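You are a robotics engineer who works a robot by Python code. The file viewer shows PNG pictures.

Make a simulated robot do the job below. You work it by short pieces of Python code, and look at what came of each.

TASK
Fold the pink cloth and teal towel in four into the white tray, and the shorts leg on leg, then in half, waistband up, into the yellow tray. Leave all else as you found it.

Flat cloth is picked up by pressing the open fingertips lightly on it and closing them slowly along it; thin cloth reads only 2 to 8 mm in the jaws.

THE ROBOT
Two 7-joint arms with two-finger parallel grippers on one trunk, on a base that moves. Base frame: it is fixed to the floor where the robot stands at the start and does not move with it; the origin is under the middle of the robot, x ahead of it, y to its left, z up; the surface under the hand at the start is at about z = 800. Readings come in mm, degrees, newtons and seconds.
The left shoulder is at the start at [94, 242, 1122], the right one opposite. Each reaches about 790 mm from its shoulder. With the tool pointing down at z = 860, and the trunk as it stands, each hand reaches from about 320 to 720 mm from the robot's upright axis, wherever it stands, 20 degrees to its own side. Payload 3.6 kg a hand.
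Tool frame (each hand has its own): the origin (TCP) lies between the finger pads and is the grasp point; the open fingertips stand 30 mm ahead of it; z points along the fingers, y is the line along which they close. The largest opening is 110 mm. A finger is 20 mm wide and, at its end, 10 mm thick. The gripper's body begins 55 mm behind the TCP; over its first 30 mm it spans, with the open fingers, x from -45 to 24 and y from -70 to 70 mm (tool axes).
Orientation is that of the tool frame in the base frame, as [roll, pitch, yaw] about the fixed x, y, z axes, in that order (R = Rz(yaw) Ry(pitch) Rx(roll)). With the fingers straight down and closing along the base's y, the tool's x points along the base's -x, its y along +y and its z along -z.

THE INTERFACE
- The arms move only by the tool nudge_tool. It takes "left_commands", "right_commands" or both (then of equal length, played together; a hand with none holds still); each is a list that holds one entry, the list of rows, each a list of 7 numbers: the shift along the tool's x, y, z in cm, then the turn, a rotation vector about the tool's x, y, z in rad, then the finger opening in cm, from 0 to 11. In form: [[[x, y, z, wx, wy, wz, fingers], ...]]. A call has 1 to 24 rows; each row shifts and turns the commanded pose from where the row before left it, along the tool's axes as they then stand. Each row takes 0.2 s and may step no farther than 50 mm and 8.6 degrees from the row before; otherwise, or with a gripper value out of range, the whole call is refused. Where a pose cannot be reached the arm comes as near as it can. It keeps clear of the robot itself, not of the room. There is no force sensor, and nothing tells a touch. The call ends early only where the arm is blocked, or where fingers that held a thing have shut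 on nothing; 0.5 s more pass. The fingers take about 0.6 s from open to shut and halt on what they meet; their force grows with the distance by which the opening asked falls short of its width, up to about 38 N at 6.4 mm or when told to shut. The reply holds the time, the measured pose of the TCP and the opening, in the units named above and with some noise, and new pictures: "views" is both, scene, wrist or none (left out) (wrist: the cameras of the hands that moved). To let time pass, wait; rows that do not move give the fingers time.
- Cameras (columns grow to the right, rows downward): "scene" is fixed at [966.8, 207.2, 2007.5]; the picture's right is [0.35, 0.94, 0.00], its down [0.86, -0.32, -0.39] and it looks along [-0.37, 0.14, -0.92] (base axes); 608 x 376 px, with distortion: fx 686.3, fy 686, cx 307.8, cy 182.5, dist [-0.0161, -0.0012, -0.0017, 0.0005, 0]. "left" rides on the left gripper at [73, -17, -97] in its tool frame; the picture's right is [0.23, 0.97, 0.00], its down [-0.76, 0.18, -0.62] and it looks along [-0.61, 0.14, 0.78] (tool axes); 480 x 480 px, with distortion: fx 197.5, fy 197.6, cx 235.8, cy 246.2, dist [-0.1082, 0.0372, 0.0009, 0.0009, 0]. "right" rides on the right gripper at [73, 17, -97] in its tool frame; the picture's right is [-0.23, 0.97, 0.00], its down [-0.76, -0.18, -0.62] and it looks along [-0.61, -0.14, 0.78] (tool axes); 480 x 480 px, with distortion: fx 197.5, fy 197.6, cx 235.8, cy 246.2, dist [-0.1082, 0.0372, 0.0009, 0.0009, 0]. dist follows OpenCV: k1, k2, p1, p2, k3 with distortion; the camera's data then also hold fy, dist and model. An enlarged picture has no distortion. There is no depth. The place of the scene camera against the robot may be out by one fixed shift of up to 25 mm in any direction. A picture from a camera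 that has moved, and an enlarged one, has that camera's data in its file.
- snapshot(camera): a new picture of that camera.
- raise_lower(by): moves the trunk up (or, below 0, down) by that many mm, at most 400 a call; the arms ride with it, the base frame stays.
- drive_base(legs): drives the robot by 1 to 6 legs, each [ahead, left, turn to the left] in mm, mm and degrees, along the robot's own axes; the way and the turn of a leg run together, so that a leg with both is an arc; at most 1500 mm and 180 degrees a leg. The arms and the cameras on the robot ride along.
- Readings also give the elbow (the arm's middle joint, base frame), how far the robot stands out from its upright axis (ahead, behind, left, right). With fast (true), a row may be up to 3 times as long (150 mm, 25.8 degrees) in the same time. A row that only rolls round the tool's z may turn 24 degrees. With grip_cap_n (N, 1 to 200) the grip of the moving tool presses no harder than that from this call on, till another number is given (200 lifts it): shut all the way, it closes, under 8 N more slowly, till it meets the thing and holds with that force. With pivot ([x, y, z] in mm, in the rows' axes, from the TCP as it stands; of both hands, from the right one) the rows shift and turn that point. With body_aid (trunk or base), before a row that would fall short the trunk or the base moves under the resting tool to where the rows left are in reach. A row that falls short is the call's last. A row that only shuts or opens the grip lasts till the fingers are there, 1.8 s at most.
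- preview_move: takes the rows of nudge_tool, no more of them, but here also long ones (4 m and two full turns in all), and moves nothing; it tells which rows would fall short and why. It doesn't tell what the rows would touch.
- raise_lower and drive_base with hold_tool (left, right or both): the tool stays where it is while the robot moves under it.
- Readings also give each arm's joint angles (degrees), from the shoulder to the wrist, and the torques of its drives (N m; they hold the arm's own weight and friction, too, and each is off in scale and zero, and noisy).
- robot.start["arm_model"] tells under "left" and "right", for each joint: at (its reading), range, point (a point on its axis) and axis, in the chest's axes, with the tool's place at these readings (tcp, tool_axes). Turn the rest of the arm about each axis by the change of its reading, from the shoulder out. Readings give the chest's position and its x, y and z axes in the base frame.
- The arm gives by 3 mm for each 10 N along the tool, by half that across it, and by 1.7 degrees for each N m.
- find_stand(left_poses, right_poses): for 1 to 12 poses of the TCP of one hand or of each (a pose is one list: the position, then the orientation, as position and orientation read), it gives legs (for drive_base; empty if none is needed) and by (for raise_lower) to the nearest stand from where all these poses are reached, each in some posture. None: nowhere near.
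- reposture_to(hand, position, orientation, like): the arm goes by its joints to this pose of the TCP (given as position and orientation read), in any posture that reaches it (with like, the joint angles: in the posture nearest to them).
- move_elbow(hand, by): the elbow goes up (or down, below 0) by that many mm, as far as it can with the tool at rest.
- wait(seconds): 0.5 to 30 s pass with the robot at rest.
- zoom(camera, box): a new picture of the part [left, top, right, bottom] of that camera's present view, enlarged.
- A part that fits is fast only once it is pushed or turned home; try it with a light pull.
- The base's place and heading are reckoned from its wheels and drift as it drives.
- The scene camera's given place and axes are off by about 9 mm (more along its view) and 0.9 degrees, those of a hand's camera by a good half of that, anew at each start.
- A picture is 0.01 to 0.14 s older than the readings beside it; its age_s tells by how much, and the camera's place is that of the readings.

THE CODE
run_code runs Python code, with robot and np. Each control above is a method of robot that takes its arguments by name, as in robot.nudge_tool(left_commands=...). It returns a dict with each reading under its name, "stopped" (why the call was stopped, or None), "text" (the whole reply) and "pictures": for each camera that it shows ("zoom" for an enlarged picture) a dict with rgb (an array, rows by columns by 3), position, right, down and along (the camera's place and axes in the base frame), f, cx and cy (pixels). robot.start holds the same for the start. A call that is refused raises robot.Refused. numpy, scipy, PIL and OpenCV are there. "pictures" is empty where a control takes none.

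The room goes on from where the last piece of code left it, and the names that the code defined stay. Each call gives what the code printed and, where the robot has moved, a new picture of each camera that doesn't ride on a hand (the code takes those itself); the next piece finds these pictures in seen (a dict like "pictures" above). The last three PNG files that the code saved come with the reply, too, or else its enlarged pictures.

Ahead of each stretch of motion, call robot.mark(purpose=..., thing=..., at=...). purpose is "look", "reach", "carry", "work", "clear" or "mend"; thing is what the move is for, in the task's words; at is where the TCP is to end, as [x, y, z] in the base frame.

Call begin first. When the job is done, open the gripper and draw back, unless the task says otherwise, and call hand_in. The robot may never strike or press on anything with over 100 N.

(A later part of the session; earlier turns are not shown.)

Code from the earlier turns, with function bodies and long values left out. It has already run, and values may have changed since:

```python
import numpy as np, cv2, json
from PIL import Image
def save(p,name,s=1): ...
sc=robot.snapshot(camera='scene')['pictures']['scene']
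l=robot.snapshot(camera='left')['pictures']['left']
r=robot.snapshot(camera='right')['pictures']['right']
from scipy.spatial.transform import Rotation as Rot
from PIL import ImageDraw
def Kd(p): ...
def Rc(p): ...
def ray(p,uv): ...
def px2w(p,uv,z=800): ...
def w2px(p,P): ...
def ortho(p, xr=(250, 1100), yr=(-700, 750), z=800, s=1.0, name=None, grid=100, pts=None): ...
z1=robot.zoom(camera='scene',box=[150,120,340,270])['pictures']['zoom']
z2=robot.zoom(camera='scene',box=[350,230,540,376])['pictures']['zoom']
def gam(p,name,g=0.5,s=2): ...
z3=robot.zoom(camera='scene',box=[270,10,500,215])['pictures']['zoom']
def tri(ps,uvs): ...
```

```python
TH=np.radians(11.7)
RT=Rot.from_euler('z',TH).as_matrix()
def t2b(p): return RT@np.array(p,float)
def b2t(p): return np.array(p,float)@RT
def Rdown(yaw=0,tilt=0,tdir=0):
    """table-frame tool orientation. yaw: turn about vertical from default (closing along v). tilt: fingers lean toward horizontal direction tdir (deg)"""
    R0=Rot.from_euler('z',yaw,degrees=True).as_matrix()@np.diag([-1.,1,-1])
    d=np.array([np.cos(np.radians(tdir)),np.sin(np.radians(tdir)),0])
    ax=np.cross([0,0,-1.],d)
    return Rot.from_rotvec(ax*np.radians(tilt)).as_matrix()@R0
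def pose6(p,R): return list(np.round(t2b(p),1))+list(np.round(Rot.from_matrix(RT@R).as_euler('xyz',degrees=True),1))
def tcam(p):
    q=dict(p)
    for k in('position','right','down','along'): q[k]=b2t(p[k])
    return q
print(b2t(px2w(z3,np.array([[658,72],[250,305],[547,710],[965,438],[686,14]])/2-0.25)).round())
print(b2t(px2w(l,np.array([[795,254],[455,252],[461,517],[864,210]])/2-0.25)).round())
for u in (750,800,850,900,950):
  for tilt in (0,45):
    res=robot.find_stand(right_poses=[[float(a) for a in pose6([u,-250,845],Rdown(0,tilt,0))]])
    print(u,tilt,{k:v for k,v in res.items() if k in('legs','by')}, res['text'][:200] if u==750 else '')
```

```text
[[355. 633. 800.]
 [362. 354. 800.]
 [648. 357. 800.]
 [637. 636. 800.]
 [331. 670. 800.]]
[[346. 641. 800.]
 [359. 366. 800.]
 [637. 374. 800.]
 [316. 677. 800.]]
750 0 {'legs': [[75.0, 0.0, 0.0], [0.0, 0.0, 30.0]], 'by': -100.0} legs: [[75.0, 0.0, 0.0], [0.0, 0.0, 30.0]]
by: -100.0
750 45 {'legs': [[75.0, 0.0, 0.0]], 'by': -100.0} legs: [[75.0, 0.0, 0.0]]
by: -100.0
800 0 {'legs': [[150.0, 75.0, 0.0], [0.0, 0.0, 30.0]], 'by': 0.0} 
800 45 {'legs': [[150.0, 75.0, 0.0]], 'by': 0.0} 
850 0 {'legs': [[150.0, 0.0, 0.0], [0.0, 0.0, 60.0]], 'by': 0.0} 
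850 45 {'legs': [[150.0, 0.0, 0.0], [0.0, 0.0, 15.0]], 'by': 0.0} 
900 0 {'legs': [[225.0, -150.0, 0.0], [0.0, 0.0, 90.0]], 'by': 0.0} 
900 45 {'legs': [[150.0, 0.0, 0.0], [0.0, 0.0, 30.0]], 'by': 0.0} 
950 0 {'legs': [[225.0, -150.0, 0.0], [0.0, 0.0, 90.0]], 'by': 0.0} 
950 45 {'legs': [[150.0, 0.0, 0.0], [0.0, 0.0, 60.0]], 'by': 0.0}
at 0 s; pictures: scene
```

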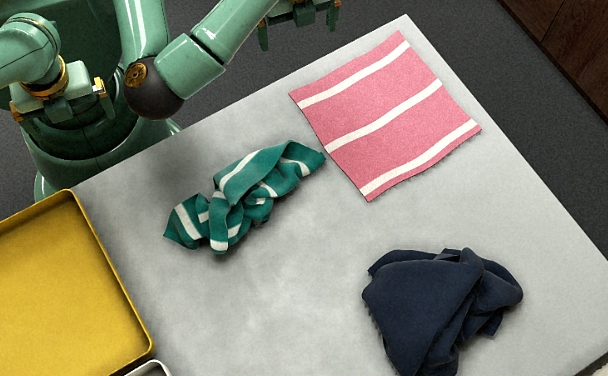

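```python
from scipy.interpolate import PchipInterpolator
from scipy.spatial.transform import Slerp
S={}   # latest readings
CMD={} # commanded poses, table frame
def upd(res):
    for k,v in res.items():
        if k not in('pictures','text'): S[k]=v
    return res
def meas(h):
    return b2t(S[h+'_position']), RT.T@Rot.from_euler('xyz',S[h+'_orientation'],degrees=True).as_matrix()
def sync(h=None,g=None):
    for k in([h] if h else('left','right')):
        p,R=meas(k); CMD[k]=[p,R,CMD[k][2] if k in CMD else 110.]
upd(robot.start); sync()
def basepose():
    x,y,hd=S['robot x, y, heading']; p=b2t([x,y,0]); return p[0],p[1],hd-np.degrees(TH)
def show():
    for h in('left','right'):
        p,R=meas(h); c=CMD[h]
        print(h,'p',p.round(1),'cmd',np.round(c[0],1),'dR %.1f'%np.degrees(Rot.from_matrix(R.T@c[1]).magnitude()),'w',S[h+'_gripper_width'],'q',S[h+'_joint angles'],'elb',b2t(S[h+'_elbow']).round())
    print('t',S['time'],'base',np.round(basepose(),1),'chest',b2t(S['chest position']).round(),'stopped',S.get('stopped'))
def dense(start,wps):
    """wps: list of (p,R,g,n): n rows to get there; smooth through the points"""
    P=[np.array(start[0],float)];Rs=[start[1]];G=[start[2]];T=[0]
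    for p,R,g,n in wps:
        P.append(P[-1] if p is None else np.array(p,float));Rs.append(Rs[-1] if R is None else R);G.append(G[-1] if g is None else g);T.append(T[-1]+n)
    t=np.arange(1,T[-1]+1)
    pp=PchipInterpolator(T,np.array(P))(t) if len(T)>2 else np.array([np.interp(t,T,np.array(P)[:,i]) for i in range(3)]).T
    rr=Slerp(T,Rot.from_matrix(np.array(Rs)))(t).as_matrix()
    return [(a,b,float(c)) for a,b,c in zip(pp,rr,np.interp(t,T,G))]
def torows(start,seq):
    p0,R0=start[0],start[1];rows=[]
    for p,R,g in seq:
        d=R0.T@(p-p0)/10; w=Rot.from_matrix(R0.T@R).as_rotvec()
        rows.append([float(a) for a in (*d,*w,g/10)]);p0,R0=p,R
    return rows
def chk(rows):
    a=np.array(rows);return len(a),round(np.linalg.norm(a[:,:3],axis=1).max()*10,1),round(np.degrees(np.linalg.norm(a[:,3:6],axis=1).max()),1)
def prev(L=None,R=None,start=None):
    kw={}
    for h,w in(('left',L),('right',R)):
        if w is None: continue
        st=CMD[h]; rows=torows(st,dense(st,w)); print(h,chk(rows)); kw[h+'_commands']=[rows]
    res=robot.preview_move(**kw); print(res['text']); return res
def go(L=None,R=None,views='none',**k):
    seqs={h:dense(CMD[h],w) for h,w in(('left',L),('right',R)) if w is not None}
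    n=len(list(seqs.values())[0]); assert all(len(s)==n for s in seqs.values())
    for h,s in seqs.items():
        c=chk(torows(CMD[h],s)); assert k.get('fast') or (c[1]<=50 and c[2]<=8.6),(h,c)
    for i in range(0,n,24):
        kw={h+'_commands':[torows(CMD[h],s[i:i+24])] for h,s in seqs.items()}
        if views!='none' and i+24>=n: kw['views']=views
        res=upd(robot.nudge_tool(**kw,**k))
        for h,s in seqs.items(): CMD[h]=list(s[min(i+24,n)-1])
        if res['stopped']:
            print('STOPPED',res['stopped']); print(res['text']); sync(); break
    return res
def mark(purpose,thing,p): robot.mark(purpose=purpose,thing=thing,at=[float(a) for a in t2b(p).round()])
def leg_to(u,v,hd,frm=None):
    u0,v0,h0=frm or basepose(); d=Rot.from_euler('z',-h0,degrees=True).apply([u-u0,v-v0,0])[:2]; th=np.radians(hd-h0)
    if abs(th)>1e-4:
        V=np.array([[np.sin(th),-(1-np.cos(th))],[1-np.cos(th),np.sin(th)]])/th; d=np.linalg.solve(V,d)
    return [float(d[0]),float(d[1]),float(hd-h0)]
def virt(wps,stand):
    """express waypoints planned for another stand as seen from the present one (for previews)"""
    u0,v0,h0=basepose(); Q=Rot.from_euler('z',h0-stand[2],degrees=True).as_matrix()
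    return [(None if p is None else Q@(np.array(p,float)-[stand[0],stand[1],0])+[u0,v0,0],None if R is None else Q@R,g,n) for p,R,g,n in wps]
show()
st=(0,450,0)
def pinkw(v,yaw):
    return [([497,v,900],Rdown(yaw),50,12),([497,v,830],None,50,2),([560,v,970],None,0,4),([450,v,835],Rdown(yaw,35,0),0,5)]
res=prev(virt(pinkw(612,-90),st),virt(pinkw(390,90),st)); print(res.keys())
```

```text
left p [ 397.7  381.1 1056.6] cmd [ 397.7  381.1 1056.6] dR 0.0 w 109.8 q [103.5, -12.4, 64.9, 124.9, 18.0, 141.5, 9.2] elb [ 436.  114. 1142.]
right p [ 349.7  -16.7 1047.2] cmd [ 349.7  -16.7 1047.2] dR 0.0 w 109.8 q [120.3, 3.2, -84.3, 106.7, -106.7, 111.2, -111.2] elb [ 336. -304. 1223.]
t 0.0 base [  0.3  -1.1 -11.8] chest [  74.  -15. 1126.] stopped None
left (23, np.float64(66.1), np.float64(7.5))
right (23, np.float64(66.1), np.float64(7.5))
left hand would fall short: row 4, 5, 6, 7, 8, 9, 10, 11, 12, 13, 14, 15, 16, 17, 18, 19, 20, 21, 22, 23 (row 4: joint 1, 2, 3 at its end (1 is at the shoulder); short by 21.0 mm and 4.0 degrees; the last pose is in reach with the trunk moved by 50.0 mm; with body_aid the robot looks for a place from which the rows are in reach)
right hand would fall short: row 7, 8, 9, 10, 11, 12, 13, 14, 15, 16, 17, 18, 19, 20, 21, 22 (row 7: joint 7 at its end (1 is at the shoulder); short by 21.0 mm and 8.0 degrees; another posture of the arm reaches the last pose; with body_aid the robot looks for a place from which the rows are in reach)
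dict_keys(['stopped', 'text', 'left hand would fall short', 'right hand would fall short', 'pictures'])
at 0 s; pictures: scene
```

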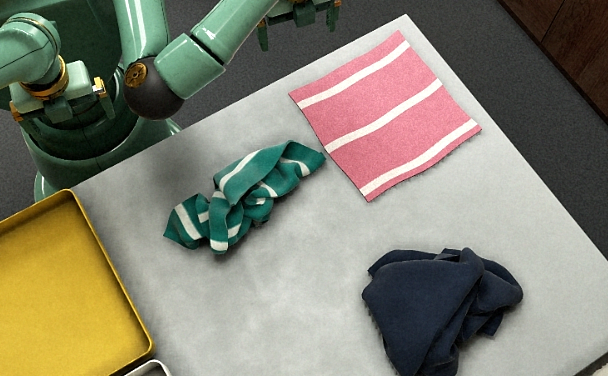

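```python
from scipy.optimize import least_squares
AM=robot.start['arm_model']
def _rod(a,t):
    K=np.array([[0,-a[2],a[1]],[a[2],0,-a[0]],[-a[1],a[0],0]]);return np.eye(3)+np.sin(t)*K+(1-np.cos(t))*K@K
MOD={}
for h in AM:
    m=AM[h]; ax=np.array(m['axis']);ax/=np.linalg.norm(ax,axis=1)[:,None]
    U,_,Vt=np.linalg.svd(np.array(m['tool_axes']).T)
    MOD[h]=dict(at=np.array(m['at']),rg=np.array(m['range']),pt=np.array(m['point']),ax=ax,tcp=np.array(m['tcp']),R=U@Vt)
def fkc(h,q):
    m=MOD[h];R=np.eye(3);t=np.zeros(3);pts=[];axs=[]
    for i in range(7):
        pts.append(R@m['pt'][i]+t);axs.append(R@m['ax'][i])
        Ri=_rod(m['ax'][i],np.radians(q[i]-m['at'][i])); t=R@(m['pt'][i]-Ri@m['pt'][i])+t;R=R@Ri
    return R@m['tcp']+t,R@m['R'],np.array(pts),np.array(axs)
def chest(stand=None,dz=0):
    c=b2t(S['chest position']);C=RT.T@np.array(S['chest axes']).T
    if stand is not None:
        u0,v0,h0=basepose();Q=Rot.from_euler('z',stand[2]-h0,degrees=True).as_matrix()
        c=Q@(c-[u0,v0,0])+[stand[0],stand[1],0];C=Q@C
    return c+[0,0,dz],C
def fk(h,q,ch=None):
    c,C=ch or chest();p,R,pts,_=fkc(h,q);return C@p+c,C@R,pts@C.T+c
def ik(h,p,R,q0,ch=None,it=60,null=0.3,qref=None):
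    c,C=ch or chest();pc=C.T@(np.array(p,float)-c);Rc_=C.T@R;q=np.array(q0,float);rg=MOD[h]['rg'];mid=rg.mean(1);half=(rg[:,1]-rg[:,0])/2
    for k in range(it):
        pp,RR,pts,axs=fkc(h,q)
        e=np.r_[(pc-pp)/300,Rot.from_matrix(Rc_@RR.T).as_rotvec()]
        J=np.r_[np.cross(axs,pp-pts).T/300,axs.T]
        Ji=J.T@np.linalg.inv(J@J.T+1e-3*np.eye(6))
        g=-((q-mid)/half)**5*null if qref is None else -np.radians(q-qref)*null
        if k>it-12: g=g*0
        dq=Ji@e+(np.eye(7)-Ji@J)@g
        n=np.abs(dq).max(); dq*=min(1,0.3/max(n,1e-9))
        q=np.clip(q+np.degrees(dq),rg[:,0]+2,rg[:,1]-2)
    pp,RR,pts,_=fkc(h,q)
    return q,np.linalg.norm(pp-pc)+3*np.degrees(Rot.from_matrix(Rc_@RR.T).magnitude()),C@pts[3]+c
def allik(h,p,R,ch=None,n=25):
    rg=MOD[h]['rg'];out=[];rs=np.random.RandomState(0)
    for i in range(n):
        q,e,el=ik(h,p,R,rg.mean(1)+(rs.rand(7)-.5)*(rg[:,1]-rg[:,0])*0.8,ch,it=90)
        if e<2 and not any(np.abs(q-o[0]).max()<25 for o in out): out.append((q,el,np.minimum(q-rg[:,0],rg[:,1]-q).min()))
    return sorted(out,key=lambda o:-o[2])
print(fk('left',S['left_joint angles'])[0],meas('left')[0])
ch=chest(st)
for h,v in(('left',612),('right',390)):
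  for yaw in(-90,0,90,180):
    print(h,yaw)
    for q,el,mg in allik(h,[497,v,830],Rdown(yaw),ch,n=16)[:4]: print('   ',q.round(),el.round(),round(mg))
```

```text
[ 397.34406509  381.0596574  1057.25357972] [ 397.73823611  381.06111785 1056.6       ]
left -90
    [  86.   37.  -87.  102.  108. -104.    7.] [ 349.  859. 1048.] 42
    [  96.   37. -101.  102. -125.   92.  129.] [ 358.  857. 1088.] 39
left 0
    [ 105.   35. -113.  102. -115.   82. -136.] [ 366.  848. 1125.] 34
left 90
    [ 100.   36. -107.  102. -120.   87.  -49.] [ 362.  853. 1106.] 40
    [  68.   33.  -63.  102.  108. -126. -167.] [328. 843. 979.] 5
    [  52.   22.  -39.  102.  155.  159. -113.] [300. 792. 908.] 5
left 180
    [  86.   37.  -87.  102.  108. -104.  -83.] [ 349.  859. 1048.] 42
    [ 100.   36. -107.  102. -120.   87.   41.] [ 362.  853. 1106.] 40
    [ 51.  21. -39. 102. 152. 161. -26.] [299. 790. 906.] 3
right -90
    [ 102.   19. -108.   94. -116.   85.  -40.] [ 398.  133. 1110.] 39
    [  75.   20.  -73.   94.  107. -121. -159.] [369. 132. 992.] 13
    [  56.    9.  -46.   94.  151.  159. -105.] [325. 184. 911.] 5
right 0
    [ 104.   18. -112.   94. -112.   81. -128.] [ 399.  138. 1124.] 35
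right 90
    [  87.   21.  -89.   94.  109. -105.   16.] [ 386.  124. 1045.] 44
    [  96.   21. -101.   94. -124.   93.  137.] [ 395.  127. 1086.] 35
right 180
    [  87.   21.  -89.   94.  109. -105.  -74.] [ 386.  124. 1045.] 44
    [ 102.   19. -108.   94. -116.   85.   50.] [ 398.  133. 1110.] 39
at 0 s; pictures: none, as the robot has not moved
```

```python
mark('reach','pink cloth',[497,500,950])
res=upd(robot.drive_base(legs=[leg_to(0,450,0)])); sync(); show()
prev(None,pinkw(390,-90))
def snap(c): return tcam(robot.snapshot(camera=c)['pictures'][c])
def zoomT(c,box): return tcam(robot.zoom(camera=c,box=[int(b) for b in box])['pictures']['zoom'])
l=snap('left');r=snap('right');sc=snap('scene')
print(sc['position'],b2t([966.8,207.2,2007.5]))
kw=dict(xr=(280,750),yr=(100,750),s=1.6,grid=50)
ortho(sc,name='o_s.png',**kw);ortho(l,name='o_l.png',**kw);ortho(r,name='o_r.png',**kw)
```

```text
left p [ 307.7  907.  1056.6] cmd [ 307.7  907.  1056.6] dR 0.0 w 109.8 q [103.5, -12.4, 64.9, 125.0, 18.0, 141.5, 9.2] elb [ 402.  655. 1142.]
right p [ 344.9  508.4 1047.5] cmd [ 344.9  508.4 1047.5] dR 0.0 w 109.8 q [120.3, 3.2, -84.3, 106.6, -106.7, 111.2, -111.2] elb [ 393.  224. 1223.]
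t 3.4 base [  1.2 449.4   0.6] chest [  75.  451. 1126.] stopped None
right (23, np.float64(66.1), np.float64(7.5))
every row is in reach
[ 988.73014091    6.84020921 2007.5       ] [ 988.73014091    6.84020921 2007.5       ]
at 3 s; pictures: scene, o_s.png, o_l.png, o_r.png
```

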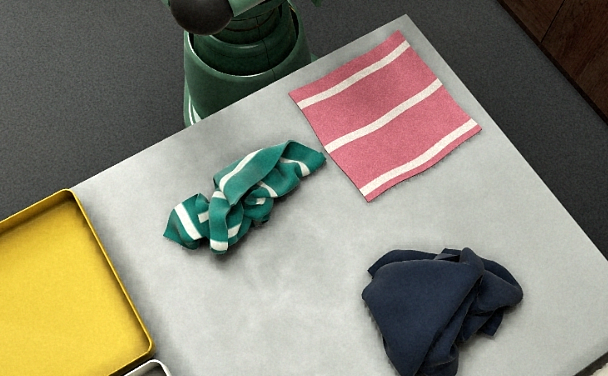

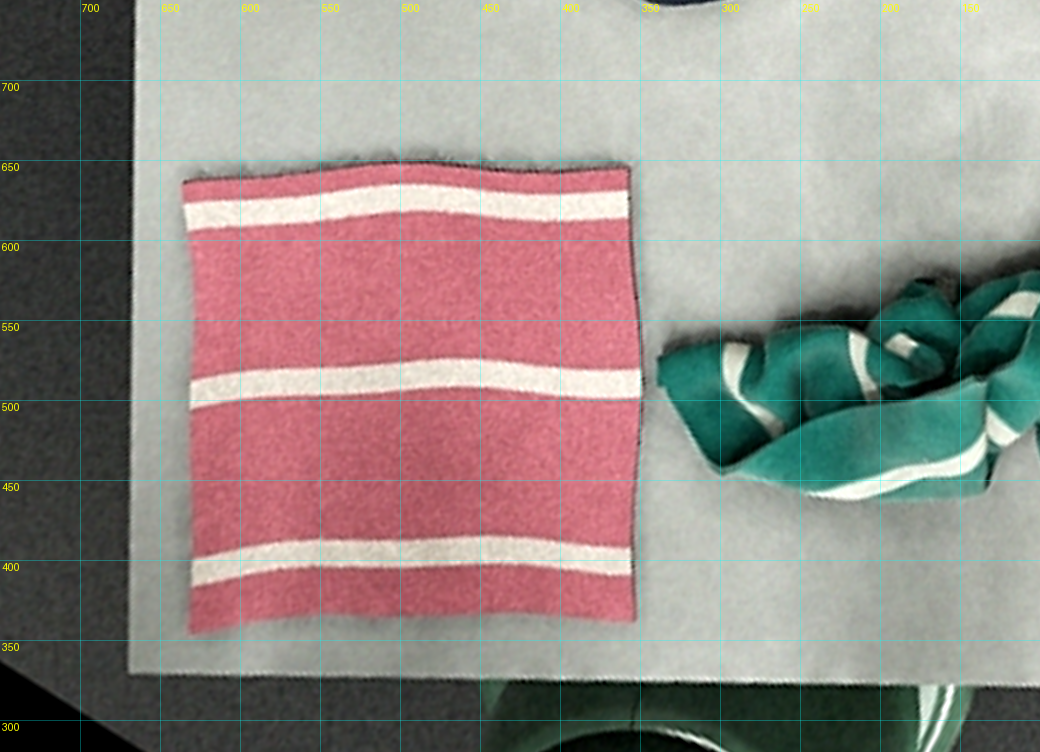

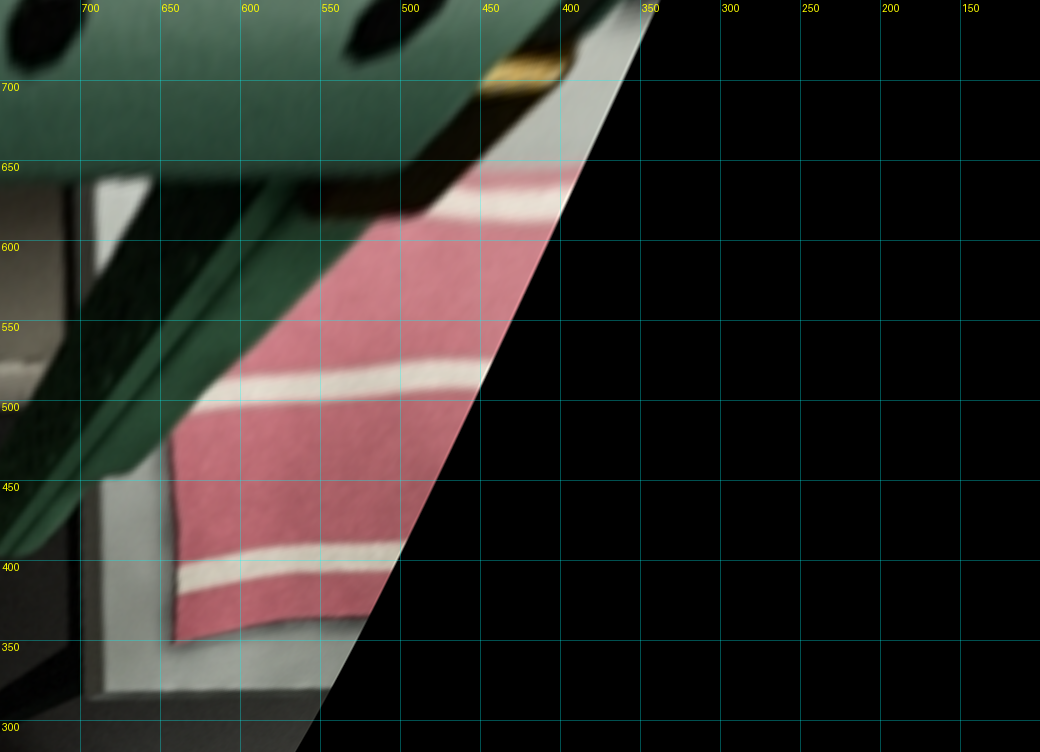

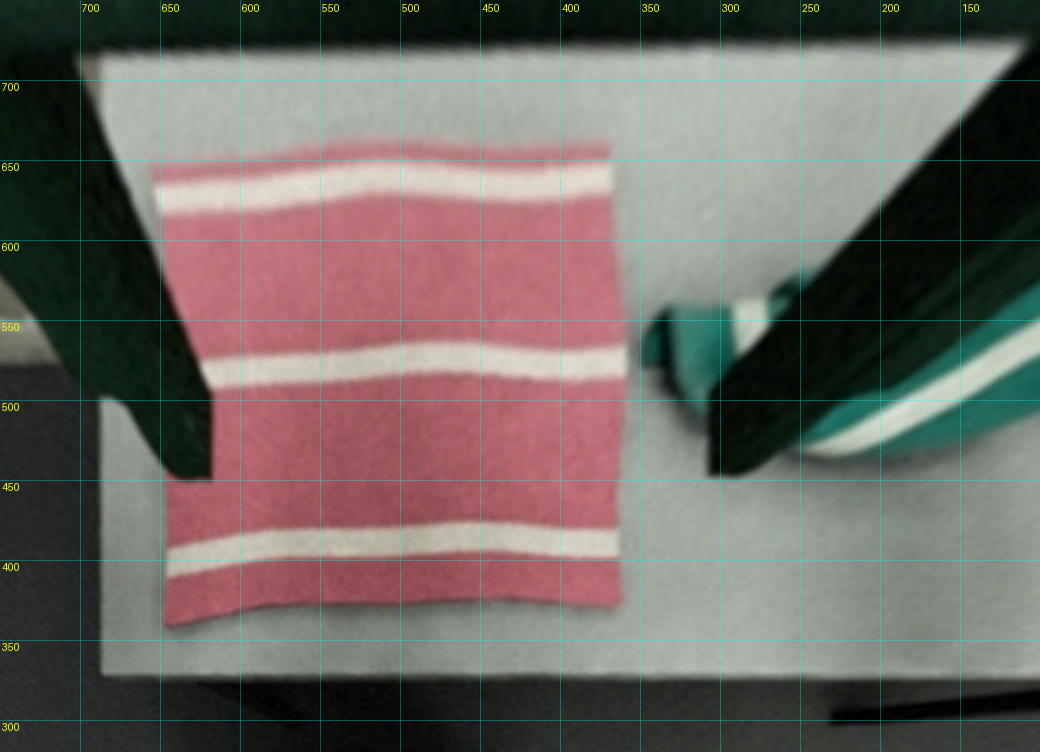

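```python
def repo(h,p,R,like):
    q,e,el=ik(h,p,R,like); p6=[float(a) for a in pose6(p,R)]
    res=upd(robot.reposture_to(hand=h,position=p6[:3],orientation=p6[3:],like=[float(a) for a in q]))
    g=CMD[h][2]; CMD[h]=[np.array(p,float),R,g]; return res
mark('reach','pink cloth',[509,392,865])
go(R=[([509,392,865],Rdown(-90),50,12)])
mark('reach','pink cloth',[502,612,900])
try:
    res=repo('left',[502,612,900],Rdown(-90),[86,37,-87,102,108,-104,7]); print(res['text'][:300])
except robot.Refused as e: print('refused',e)
show()
l=snap('left');r=snap('right'); save(l,'left.png',2); save(r,'right.png',2)
```

```text
time: 13.7
left_position: [368.0, 701.2, 899.8]
left_orientation: [-179.9, 0.0, 101.8]
left_gripper_width: 109.8
left_joint angles: [98.3, 37.3, -91.2, 102.9, 120.0, -105.8, 8.8]
left_joint torques: [15.79, 1.5, 9.97, 0.37, 0.2, -0.03, -0.04]
left_elbow: [173.0, 914.9, 1106.0]
right_position: [418.8
left p [502.5 612.  899.8] cmd [502. 612. 900.] dR 0.1 w 109.8 q [98.3, 37.3, -91.2, 102.9, 120.0, -105.8, 8.8] elb [ 355.  861. 1106.]
right p [508.7 391.1 865.5] cmd [509. 392. 865.] dR 0.1 w 50.2 q [95.5, 21.2, -93.7, 93.0, -128.0, 101.8, -48.7] elb [ 396.  126. 1087.]
t 13.7 base [  1.2 449.2   0.6] chest [  75.  451. 1127.] stopped None
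at 14 s; pictures: scene, left.png, right.png
```

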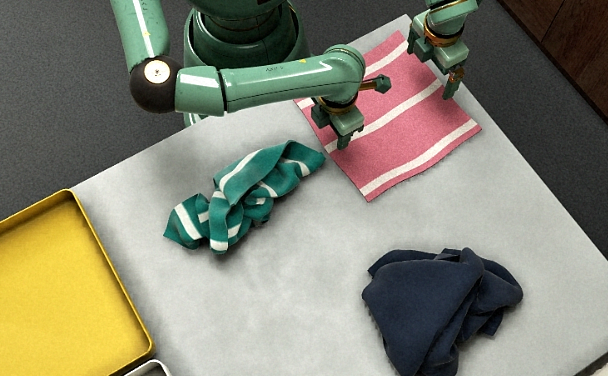

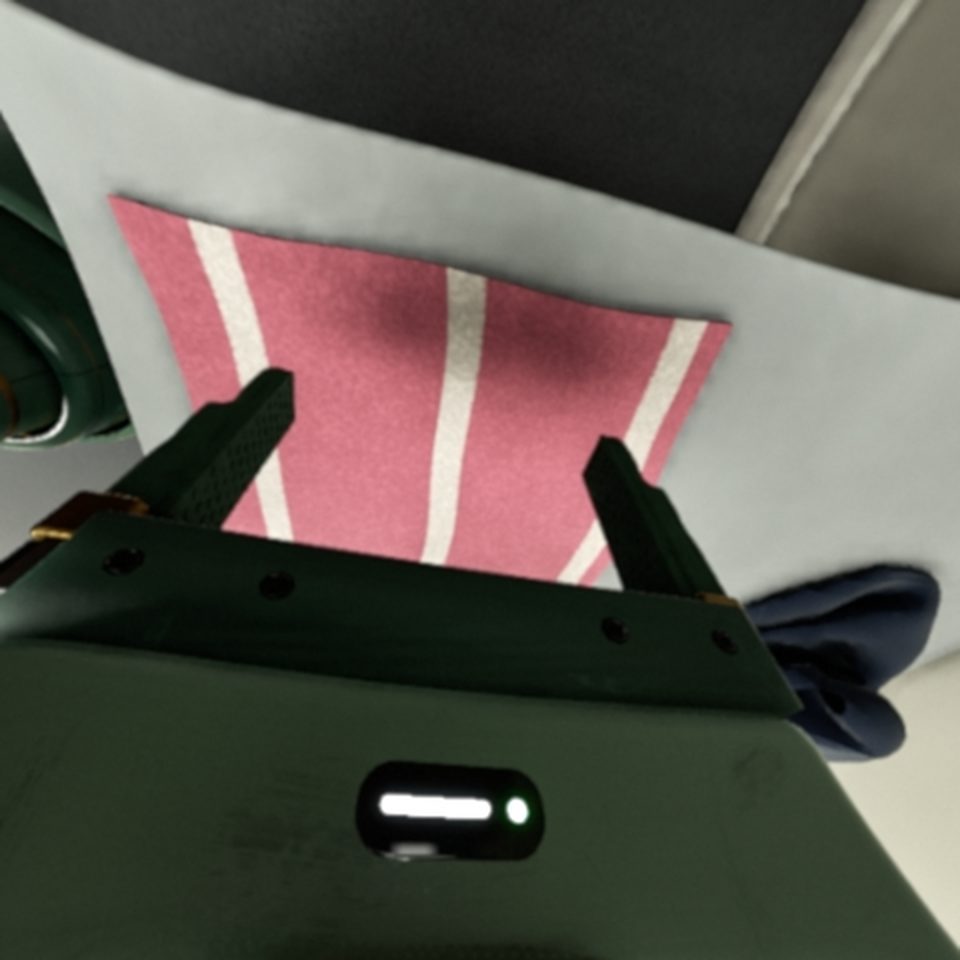

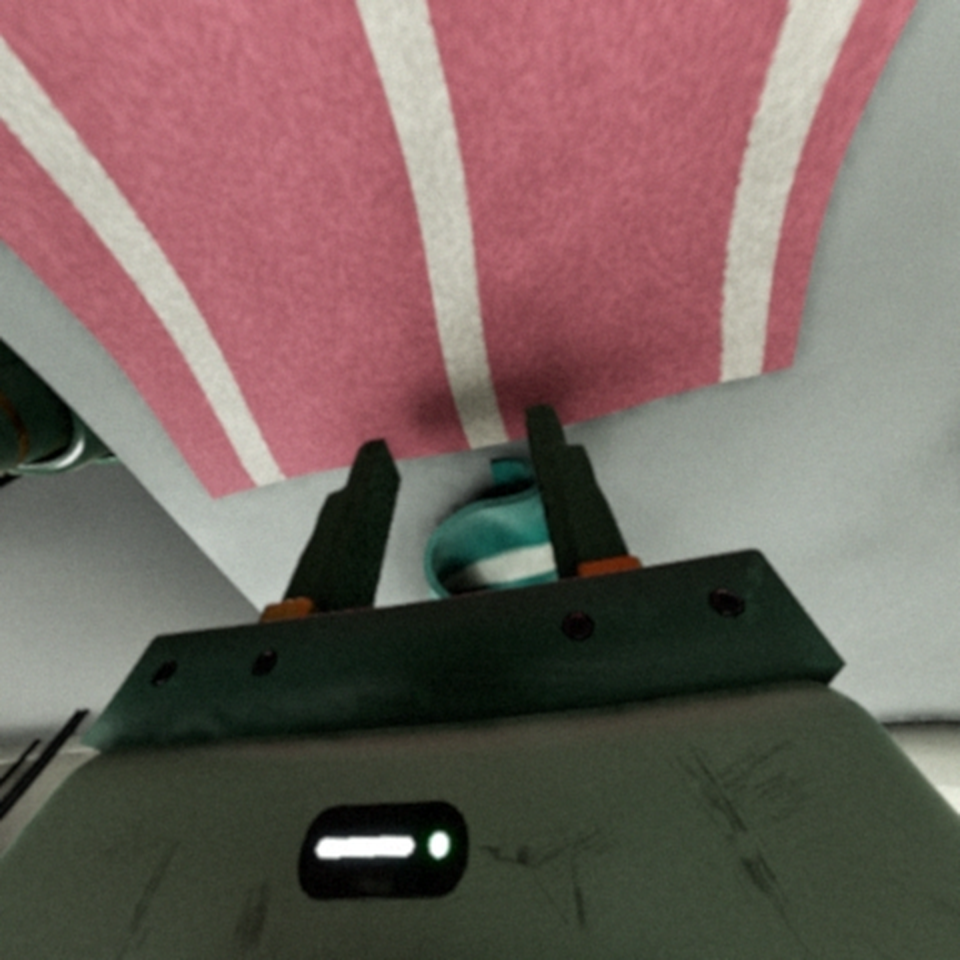

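```python
def tool_hit(h,p,uv,z=30):
    P,R=meas(h); r_=ray(p,uv)@R; o=(p['position']-P)@R
    return o+r_*((z-o[2])/r_[:,2])[:,None]
print(tool_hit('left',l,np.array([[293,373],[294,418],[603,436],[585,473]])/2-.25).round(1))
print(tool_hit('right',r,np.array([[384,439],[400,478],[526,408]])/2-.25).round(1))
for z in (795,802,810):
    print(z,'L',px2w(l,np.array([[107,195],[447,267],[487,278],[733,324]])/2-.25,z).round(1)[:,:2].tolist())
    print(z,'R',px2w(r,np.array([[213,498],[472,449],[508,441],[794,366]])/2-.25,z).round(1)[:,:2].tolist())
kw=dict(xr=(300,700),yr=(300,700),s=2,grid=50,z=802)
ortho(l,name='o_l.png',pts=[meas('left')[0]],**kw);ortho(r,name='o_r.png',pts=[meas('right')[0]],**kw)
```

```text
[[ 11.3 -65.1  30. ]
 [ -6.3 -65.4  30. ]
 [ 12.1  47.2  30. ]
 [ -5.3  47.4  30. ]]
[[  7.3 -31.   30. ]
 [-11.4 -31.2  30. ]
 [  7.8  22.9  30. ]]
795 L [[331.4, 651.5], [480.2, 654.9], [499.3, 654.5], [625.3, 665.9]]
795 R [[350.4, 364.3], [503.1, 361.3], [521.6, 361.9], [657.1, 373.1]]
802 L [[336.7, 652.6], [480.4, 656.0], [498.8, 655.6], [620.5, 666.6]]
802 R [[357.8, 368.5], [504.1, 365.7], [521.8, 366.2], [651.7, 376.9]]
810 L [[342.9, 654.0], [480.6, 657.2], [498.2, 656.8], [615.0, 667.4]]
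810 R [[366.2, 373.3], [505.3, 370.6], [522.1, 371.1], [645.5, 381.3]]
at 14 s; pictures: o_l.png, o_r.png
```

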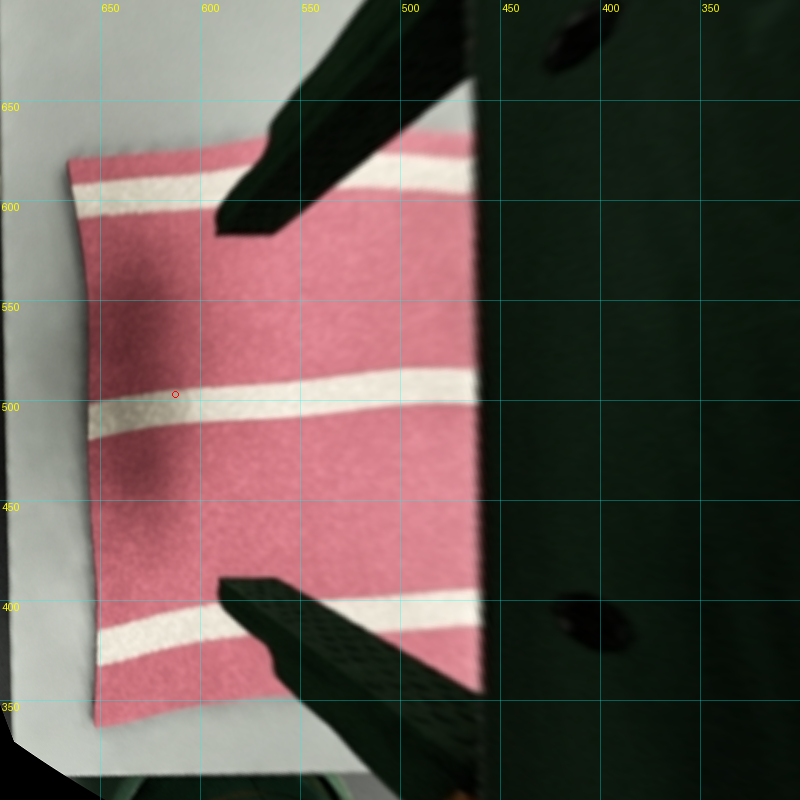

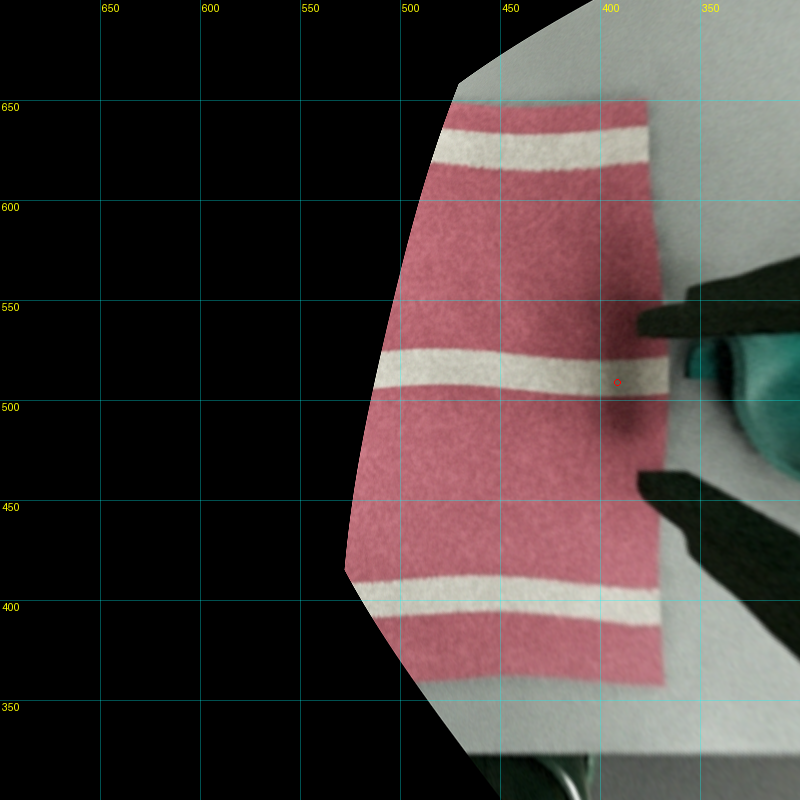

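```python
print(tool_hit('right',r,np.array([[310,457],[331,491],[612,392]])/2-.25).round(1))
zr=zoomT('right',[150,170,310,300]); save(zr,'z1.png',2)
zl=zoomT('left',[120,150,330,270]); save(zl,'z2.png',2)
print(zr['rgb'].shape,zl['rgb'].shape)
```

```text
[[  6.6 -62.6  30. ]
 [-11.1 -61.8  30. ]
 [  7.4  53.3  30. ]]
(480, 480, 3) (480, 480, 3)
at 14 s; pictures: z1.png, z2.png
```

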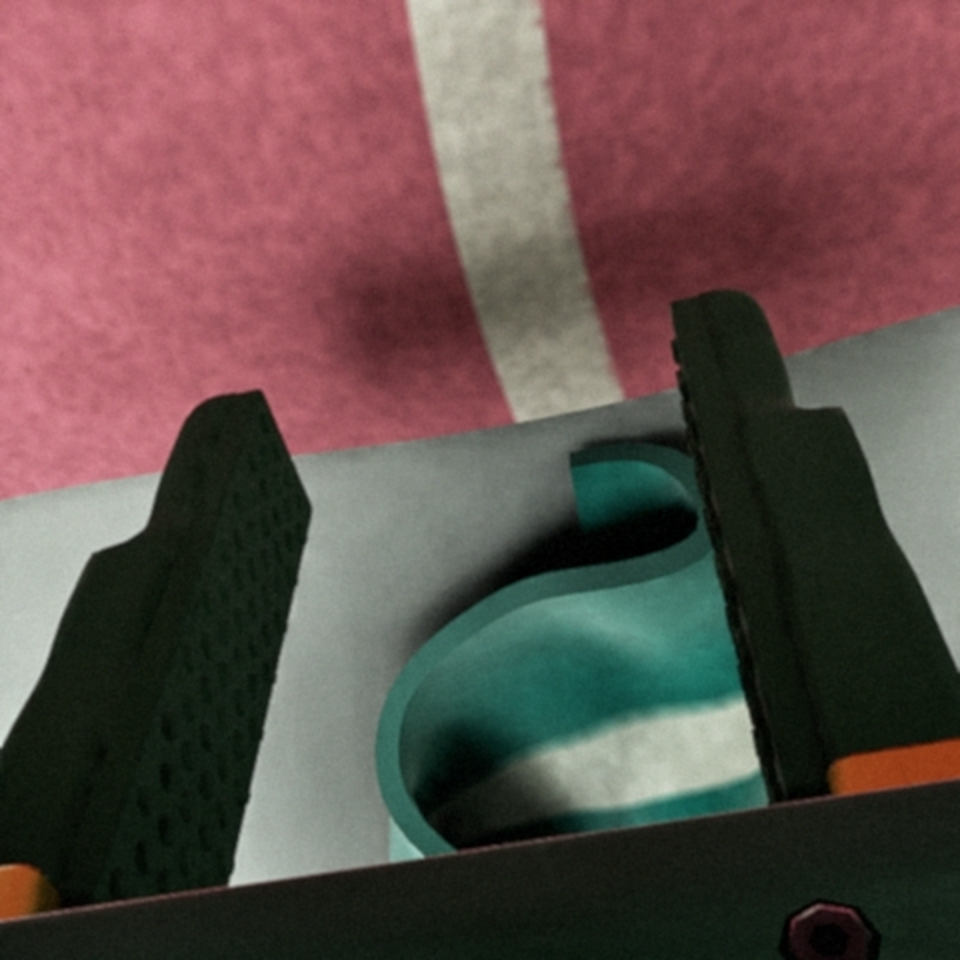

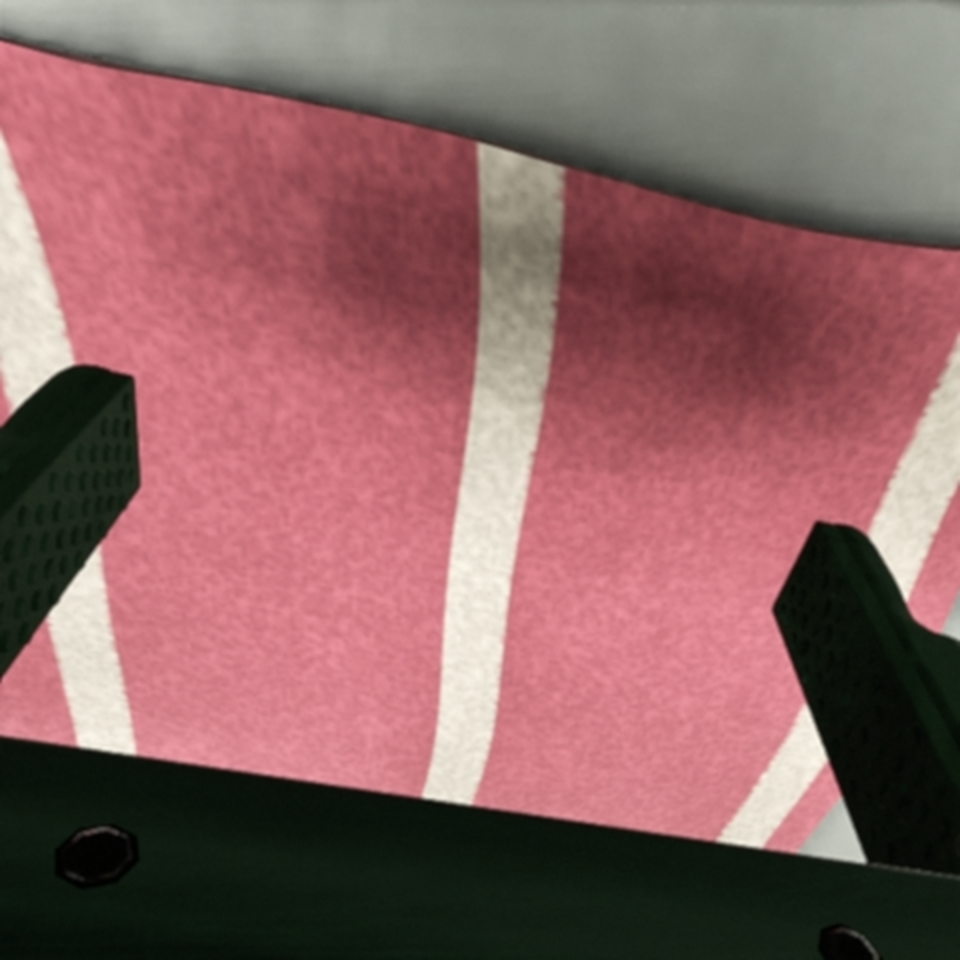

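```python
CAMOFF={'left':np.array([-4.6,9.2,2.9]),'right':np.array([-1.6,3.5,6.0])}
SCOFF=np.zeros(3)
def fixcam(c,q):
    if c in CAMOFF: q['position']=q['position']+meas(c)[1]@CAMOFF[c]
    else: q['position']=q['position']+SCOFF
    return q
def snap(c): return fixcam(c,tcam(robot.snapshot(camera=c)['pictures'][c]))
def zoomT(c,box): return fixcam(c,tcam(robot.zoom(camera=c,box=[int(b) for b in box])['pictures']['zoom']))
l=snap('left');r=snap('right')
for z in (798,802,806):
    print(z,'L',px2w(l,np.array([[107,195],[447,267],[487,278],[733,324]])/2-.25,z).round(1)[:,:2].tolist())
    print(z,'R',px2w(r,np.array([[213,498],[472,449],[508,441],[794,366]])/2-.25,z).round(1)[:,:2].tolist())
print(b2t(px2w(z3,np.array([[658,72],[250,305],[547,710],[965,438]])/2-0.25,802)).round(1))
kw=dict(xr=(300,700),yr=(300,700),s=2,grid=50,z=802)
ortho(l,name='o_l.png',pts=[meas('left')[0]],**kw);ortho(r,name='o_r.png',pts=[meas('right')[0]],**kw)
```

```text
798 L [[345.1, 647.9], [489.5, 651.2], [508.1, 650.9], [630.5, 661.9]]
798 R [[363.4, 368.0], [507.9, 365.3], [525.4, 365.8], [653.7, 376.4]]
802 L [[348.2, 648.5], [489.7, 651.8], [507.8, 651.5], [627.7, 662.3]]
802 R [[367.6, 370.5], [508.5, 367.8], [525.5, 368.2], [650.6, 378.6]]
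806 L [[351.2, 649.2], [489.8, 652.4], [507.5, 652.1], [624.9, 662.7]]
806 R [[371.8, 372.9], [509.1, 370.2], [525.6, 370.7], [647.5, 380.8]]
[[356.5 632.  802. ]
 [363.  353.1 802. ]
 [648.2 356.7 802. ]
 [638.  635.  802. ]]
at 14 s; pictures: o_l.png, o_r.png
```

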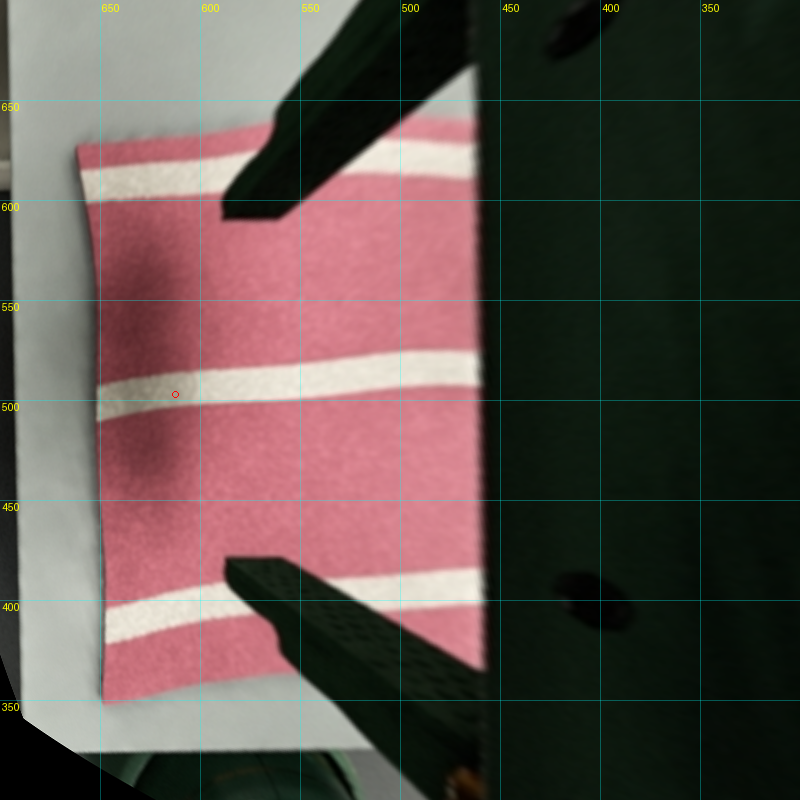

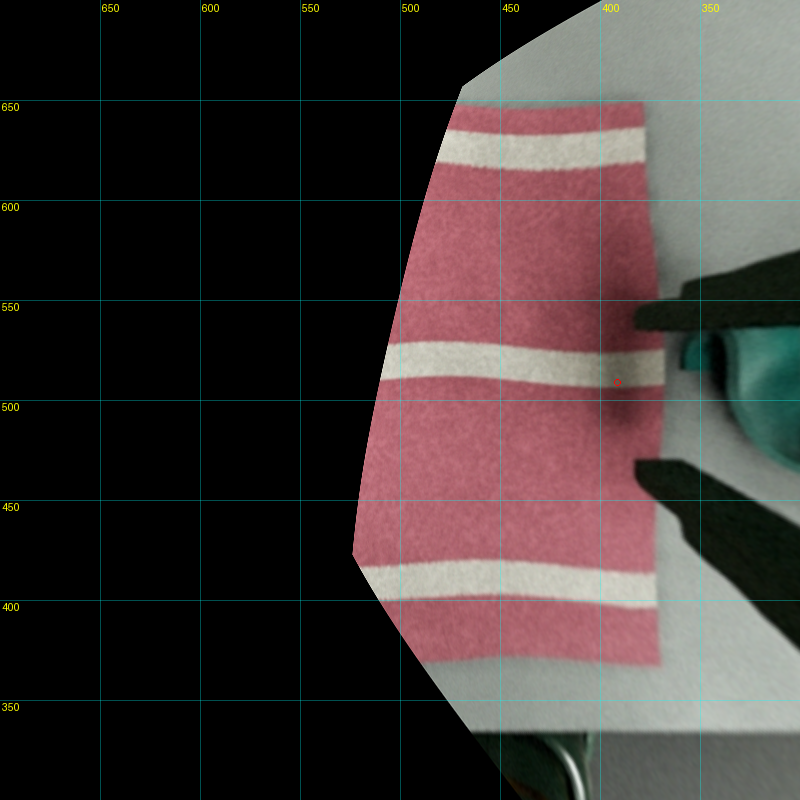

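```python
mark('reach','pink cloth',[500,510,830])
go(L=[([493,622,845],Rdown(-87),50,4),([493,622,829.5],None,50,3)],R=[([508,398,845],Rdown(-87),50,4),([508,398,829.5],None,50,3)])
show(); print(S['left_joint torques'],S['right_joint torques'])
zr=zoomT('right',[130,130,330,330]); save(zr,'z1.png',1.5)
zl=zoomT('left',[130,130,330,330]); save(zl,'z2.png',1.5)
```

```text
left p [492.9 622.4 832. ] cmd [493.  622.  829.5] dR 0.3 w 49.8 q [89.5, 38.8, -92.3, 103.0, 108.5, -98.8, 7.7] elb [ 345.  868. 1066.]
right p [508.1 398.  833.3] cmd [508.  398.  829.5] dR 0.2 w 50.2 q [92.4, 19.3, -95.4, 90.2, -129.1, 98.2, -50.5] elb [ 396.  137. 1070.]
t 15.5 base [  1.1 449.2   0.6] chest [  73.  451. 1127.] stopped None
[12.1, 2.09, 7.22, 1.12, 0.23, -0.15, -0.1] [19.59, -0.71, 3.62, 0.02, -0.44, -0.39, -0.08]
at 15 s; pictures: scene, z1.png, z2.png
```

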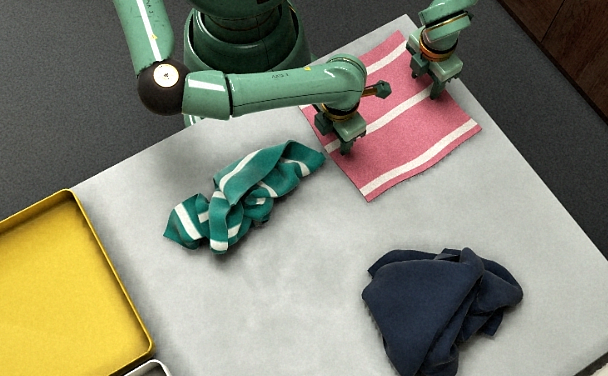

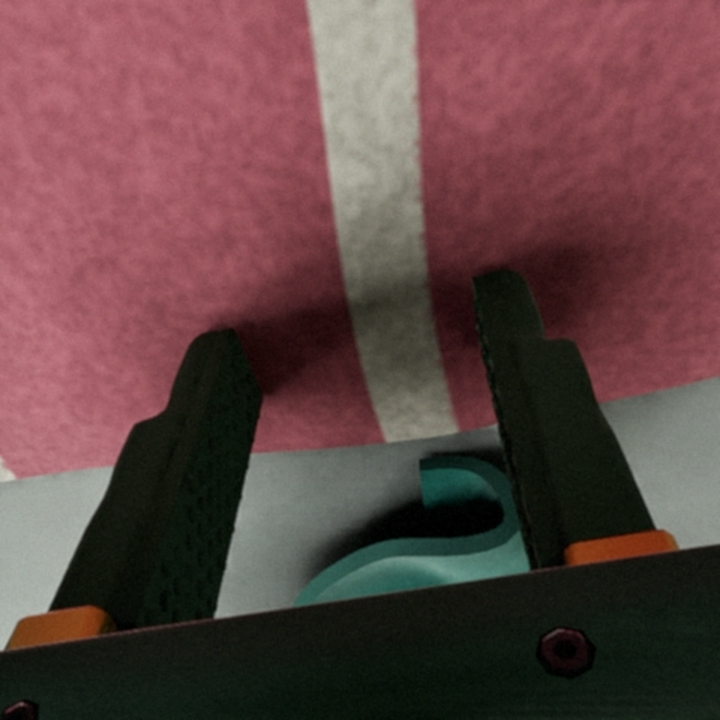

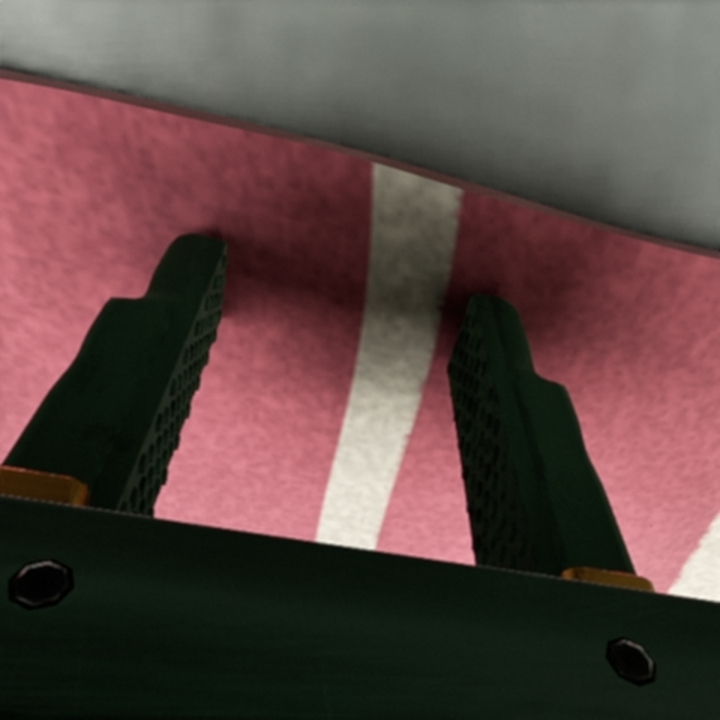

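```python
mark('reach','pink cloth',[500,510,831])
go(L=[([493,622,830.5],None,0,8)],R=[([508,398,831.5],None,0,8)])
show()
zr=zoomT('right',[130,130,330,330]); save(zr,'z1.png',1.5)
zl=zoomT('left',[130,130,330,330]); save(zl,'z2.png',1.5)
z=zoomT('scene',[270,10,500,215]); save(z,'z3.png',1.6)
```

```text
left p [493.  621.5 832.1] cmd [493.  622.  830.5] dR 0.3 w 5.7 q [89.8, 38.4, -92.5, 102.7, 109.0, -99.3, 8.5] elb [ 346.  867. 1066.]
right p [508.2 398.  833.8] cmd [508.  398.  831.5] dR 0.2 w 5.7 q [92.5, 19.5, -95.3, 90.4, -129.0, 98.2, -50.4] elb [ 396.  135. 1070.]
t 23.3 base [  1.2 449.2   0.6] chest [  74.  451. 1127.] stopped None
at 23 s; pictures: scene, z1.png, z2.png, z3.png
```

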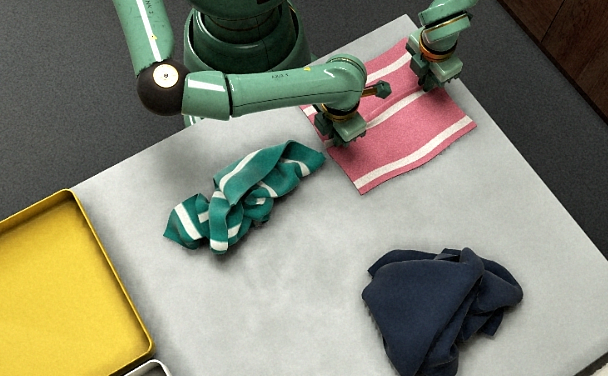

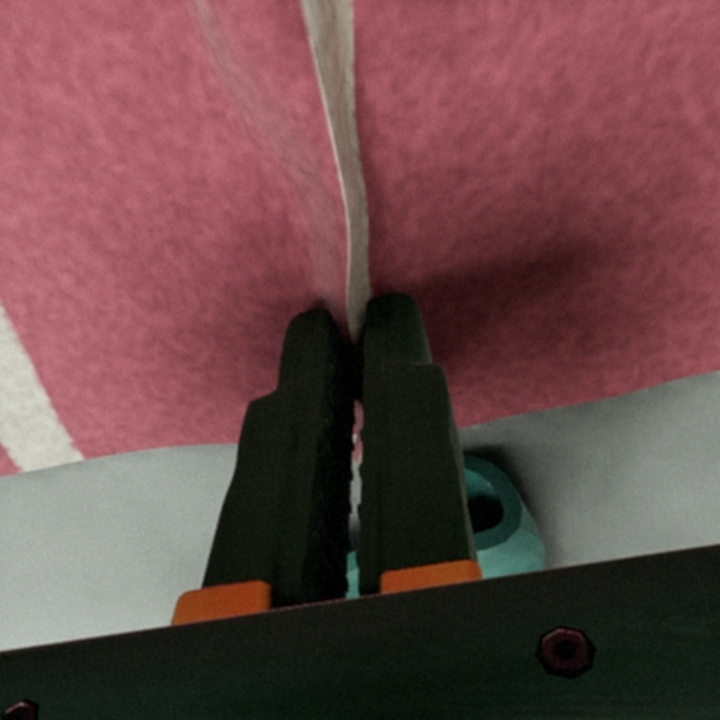

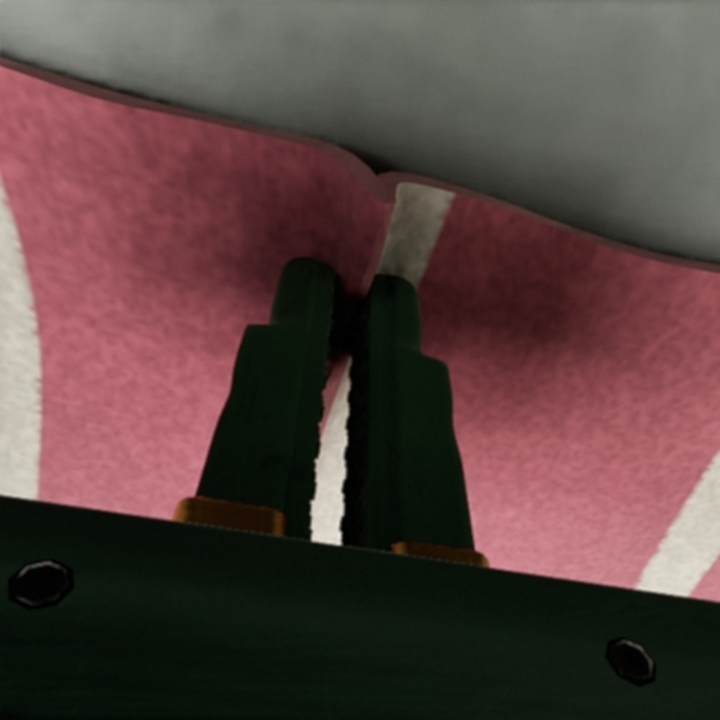

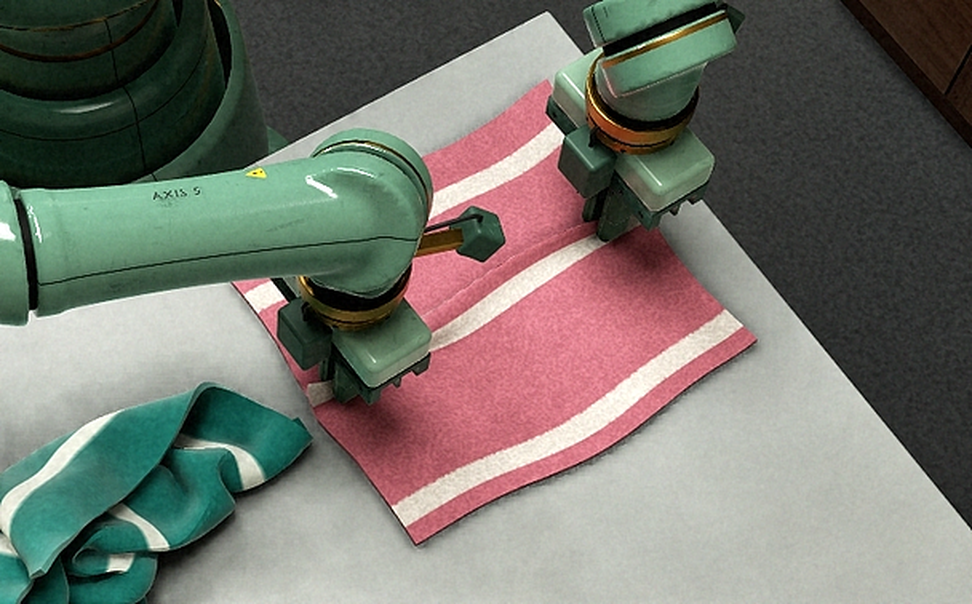

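```python
mark('work','pink cloth',[600,518,972])
go(L=[([505,626,900],Rdown(-88),0,4),([595,630,972],Rdown(-90,10,0),0,6)],R=[([515,402,900],Rdown(-88),0,4),([595,406,972],Rdown(-90,10,0),0,6)])
show()
r=snap('right');l=snap('left'); save(r,'right.png',1.5); save(l,'left.png',1.5)
z=zoomT('scene',[290,30,520,235]); save(z,'z3.png',1.6)
```

```text
left p [595.5 629.8 972. ] cmd [595. 630. 972.] dR 0.2 w 5.3 q [103.9, 33.2, -85.8, 86.8, 118.3, -108.7, -2.2] elb [ 367.  842. 1132.]
right p [595.2 406.1 973.2] cmd [595. 406. 972.] dR 0.2 w 5.3 q [108.1, 14.3, -91.9, 76.7, -126.1, 104.7, -59.9] elb [ 405.  163. 1153.]
t 25.9 base [  1.1 449.2   0.6] chest [  75.  451. 1125.] stopped None
at 27 s; pictures: scene, right.png, left.png, z3.png
```

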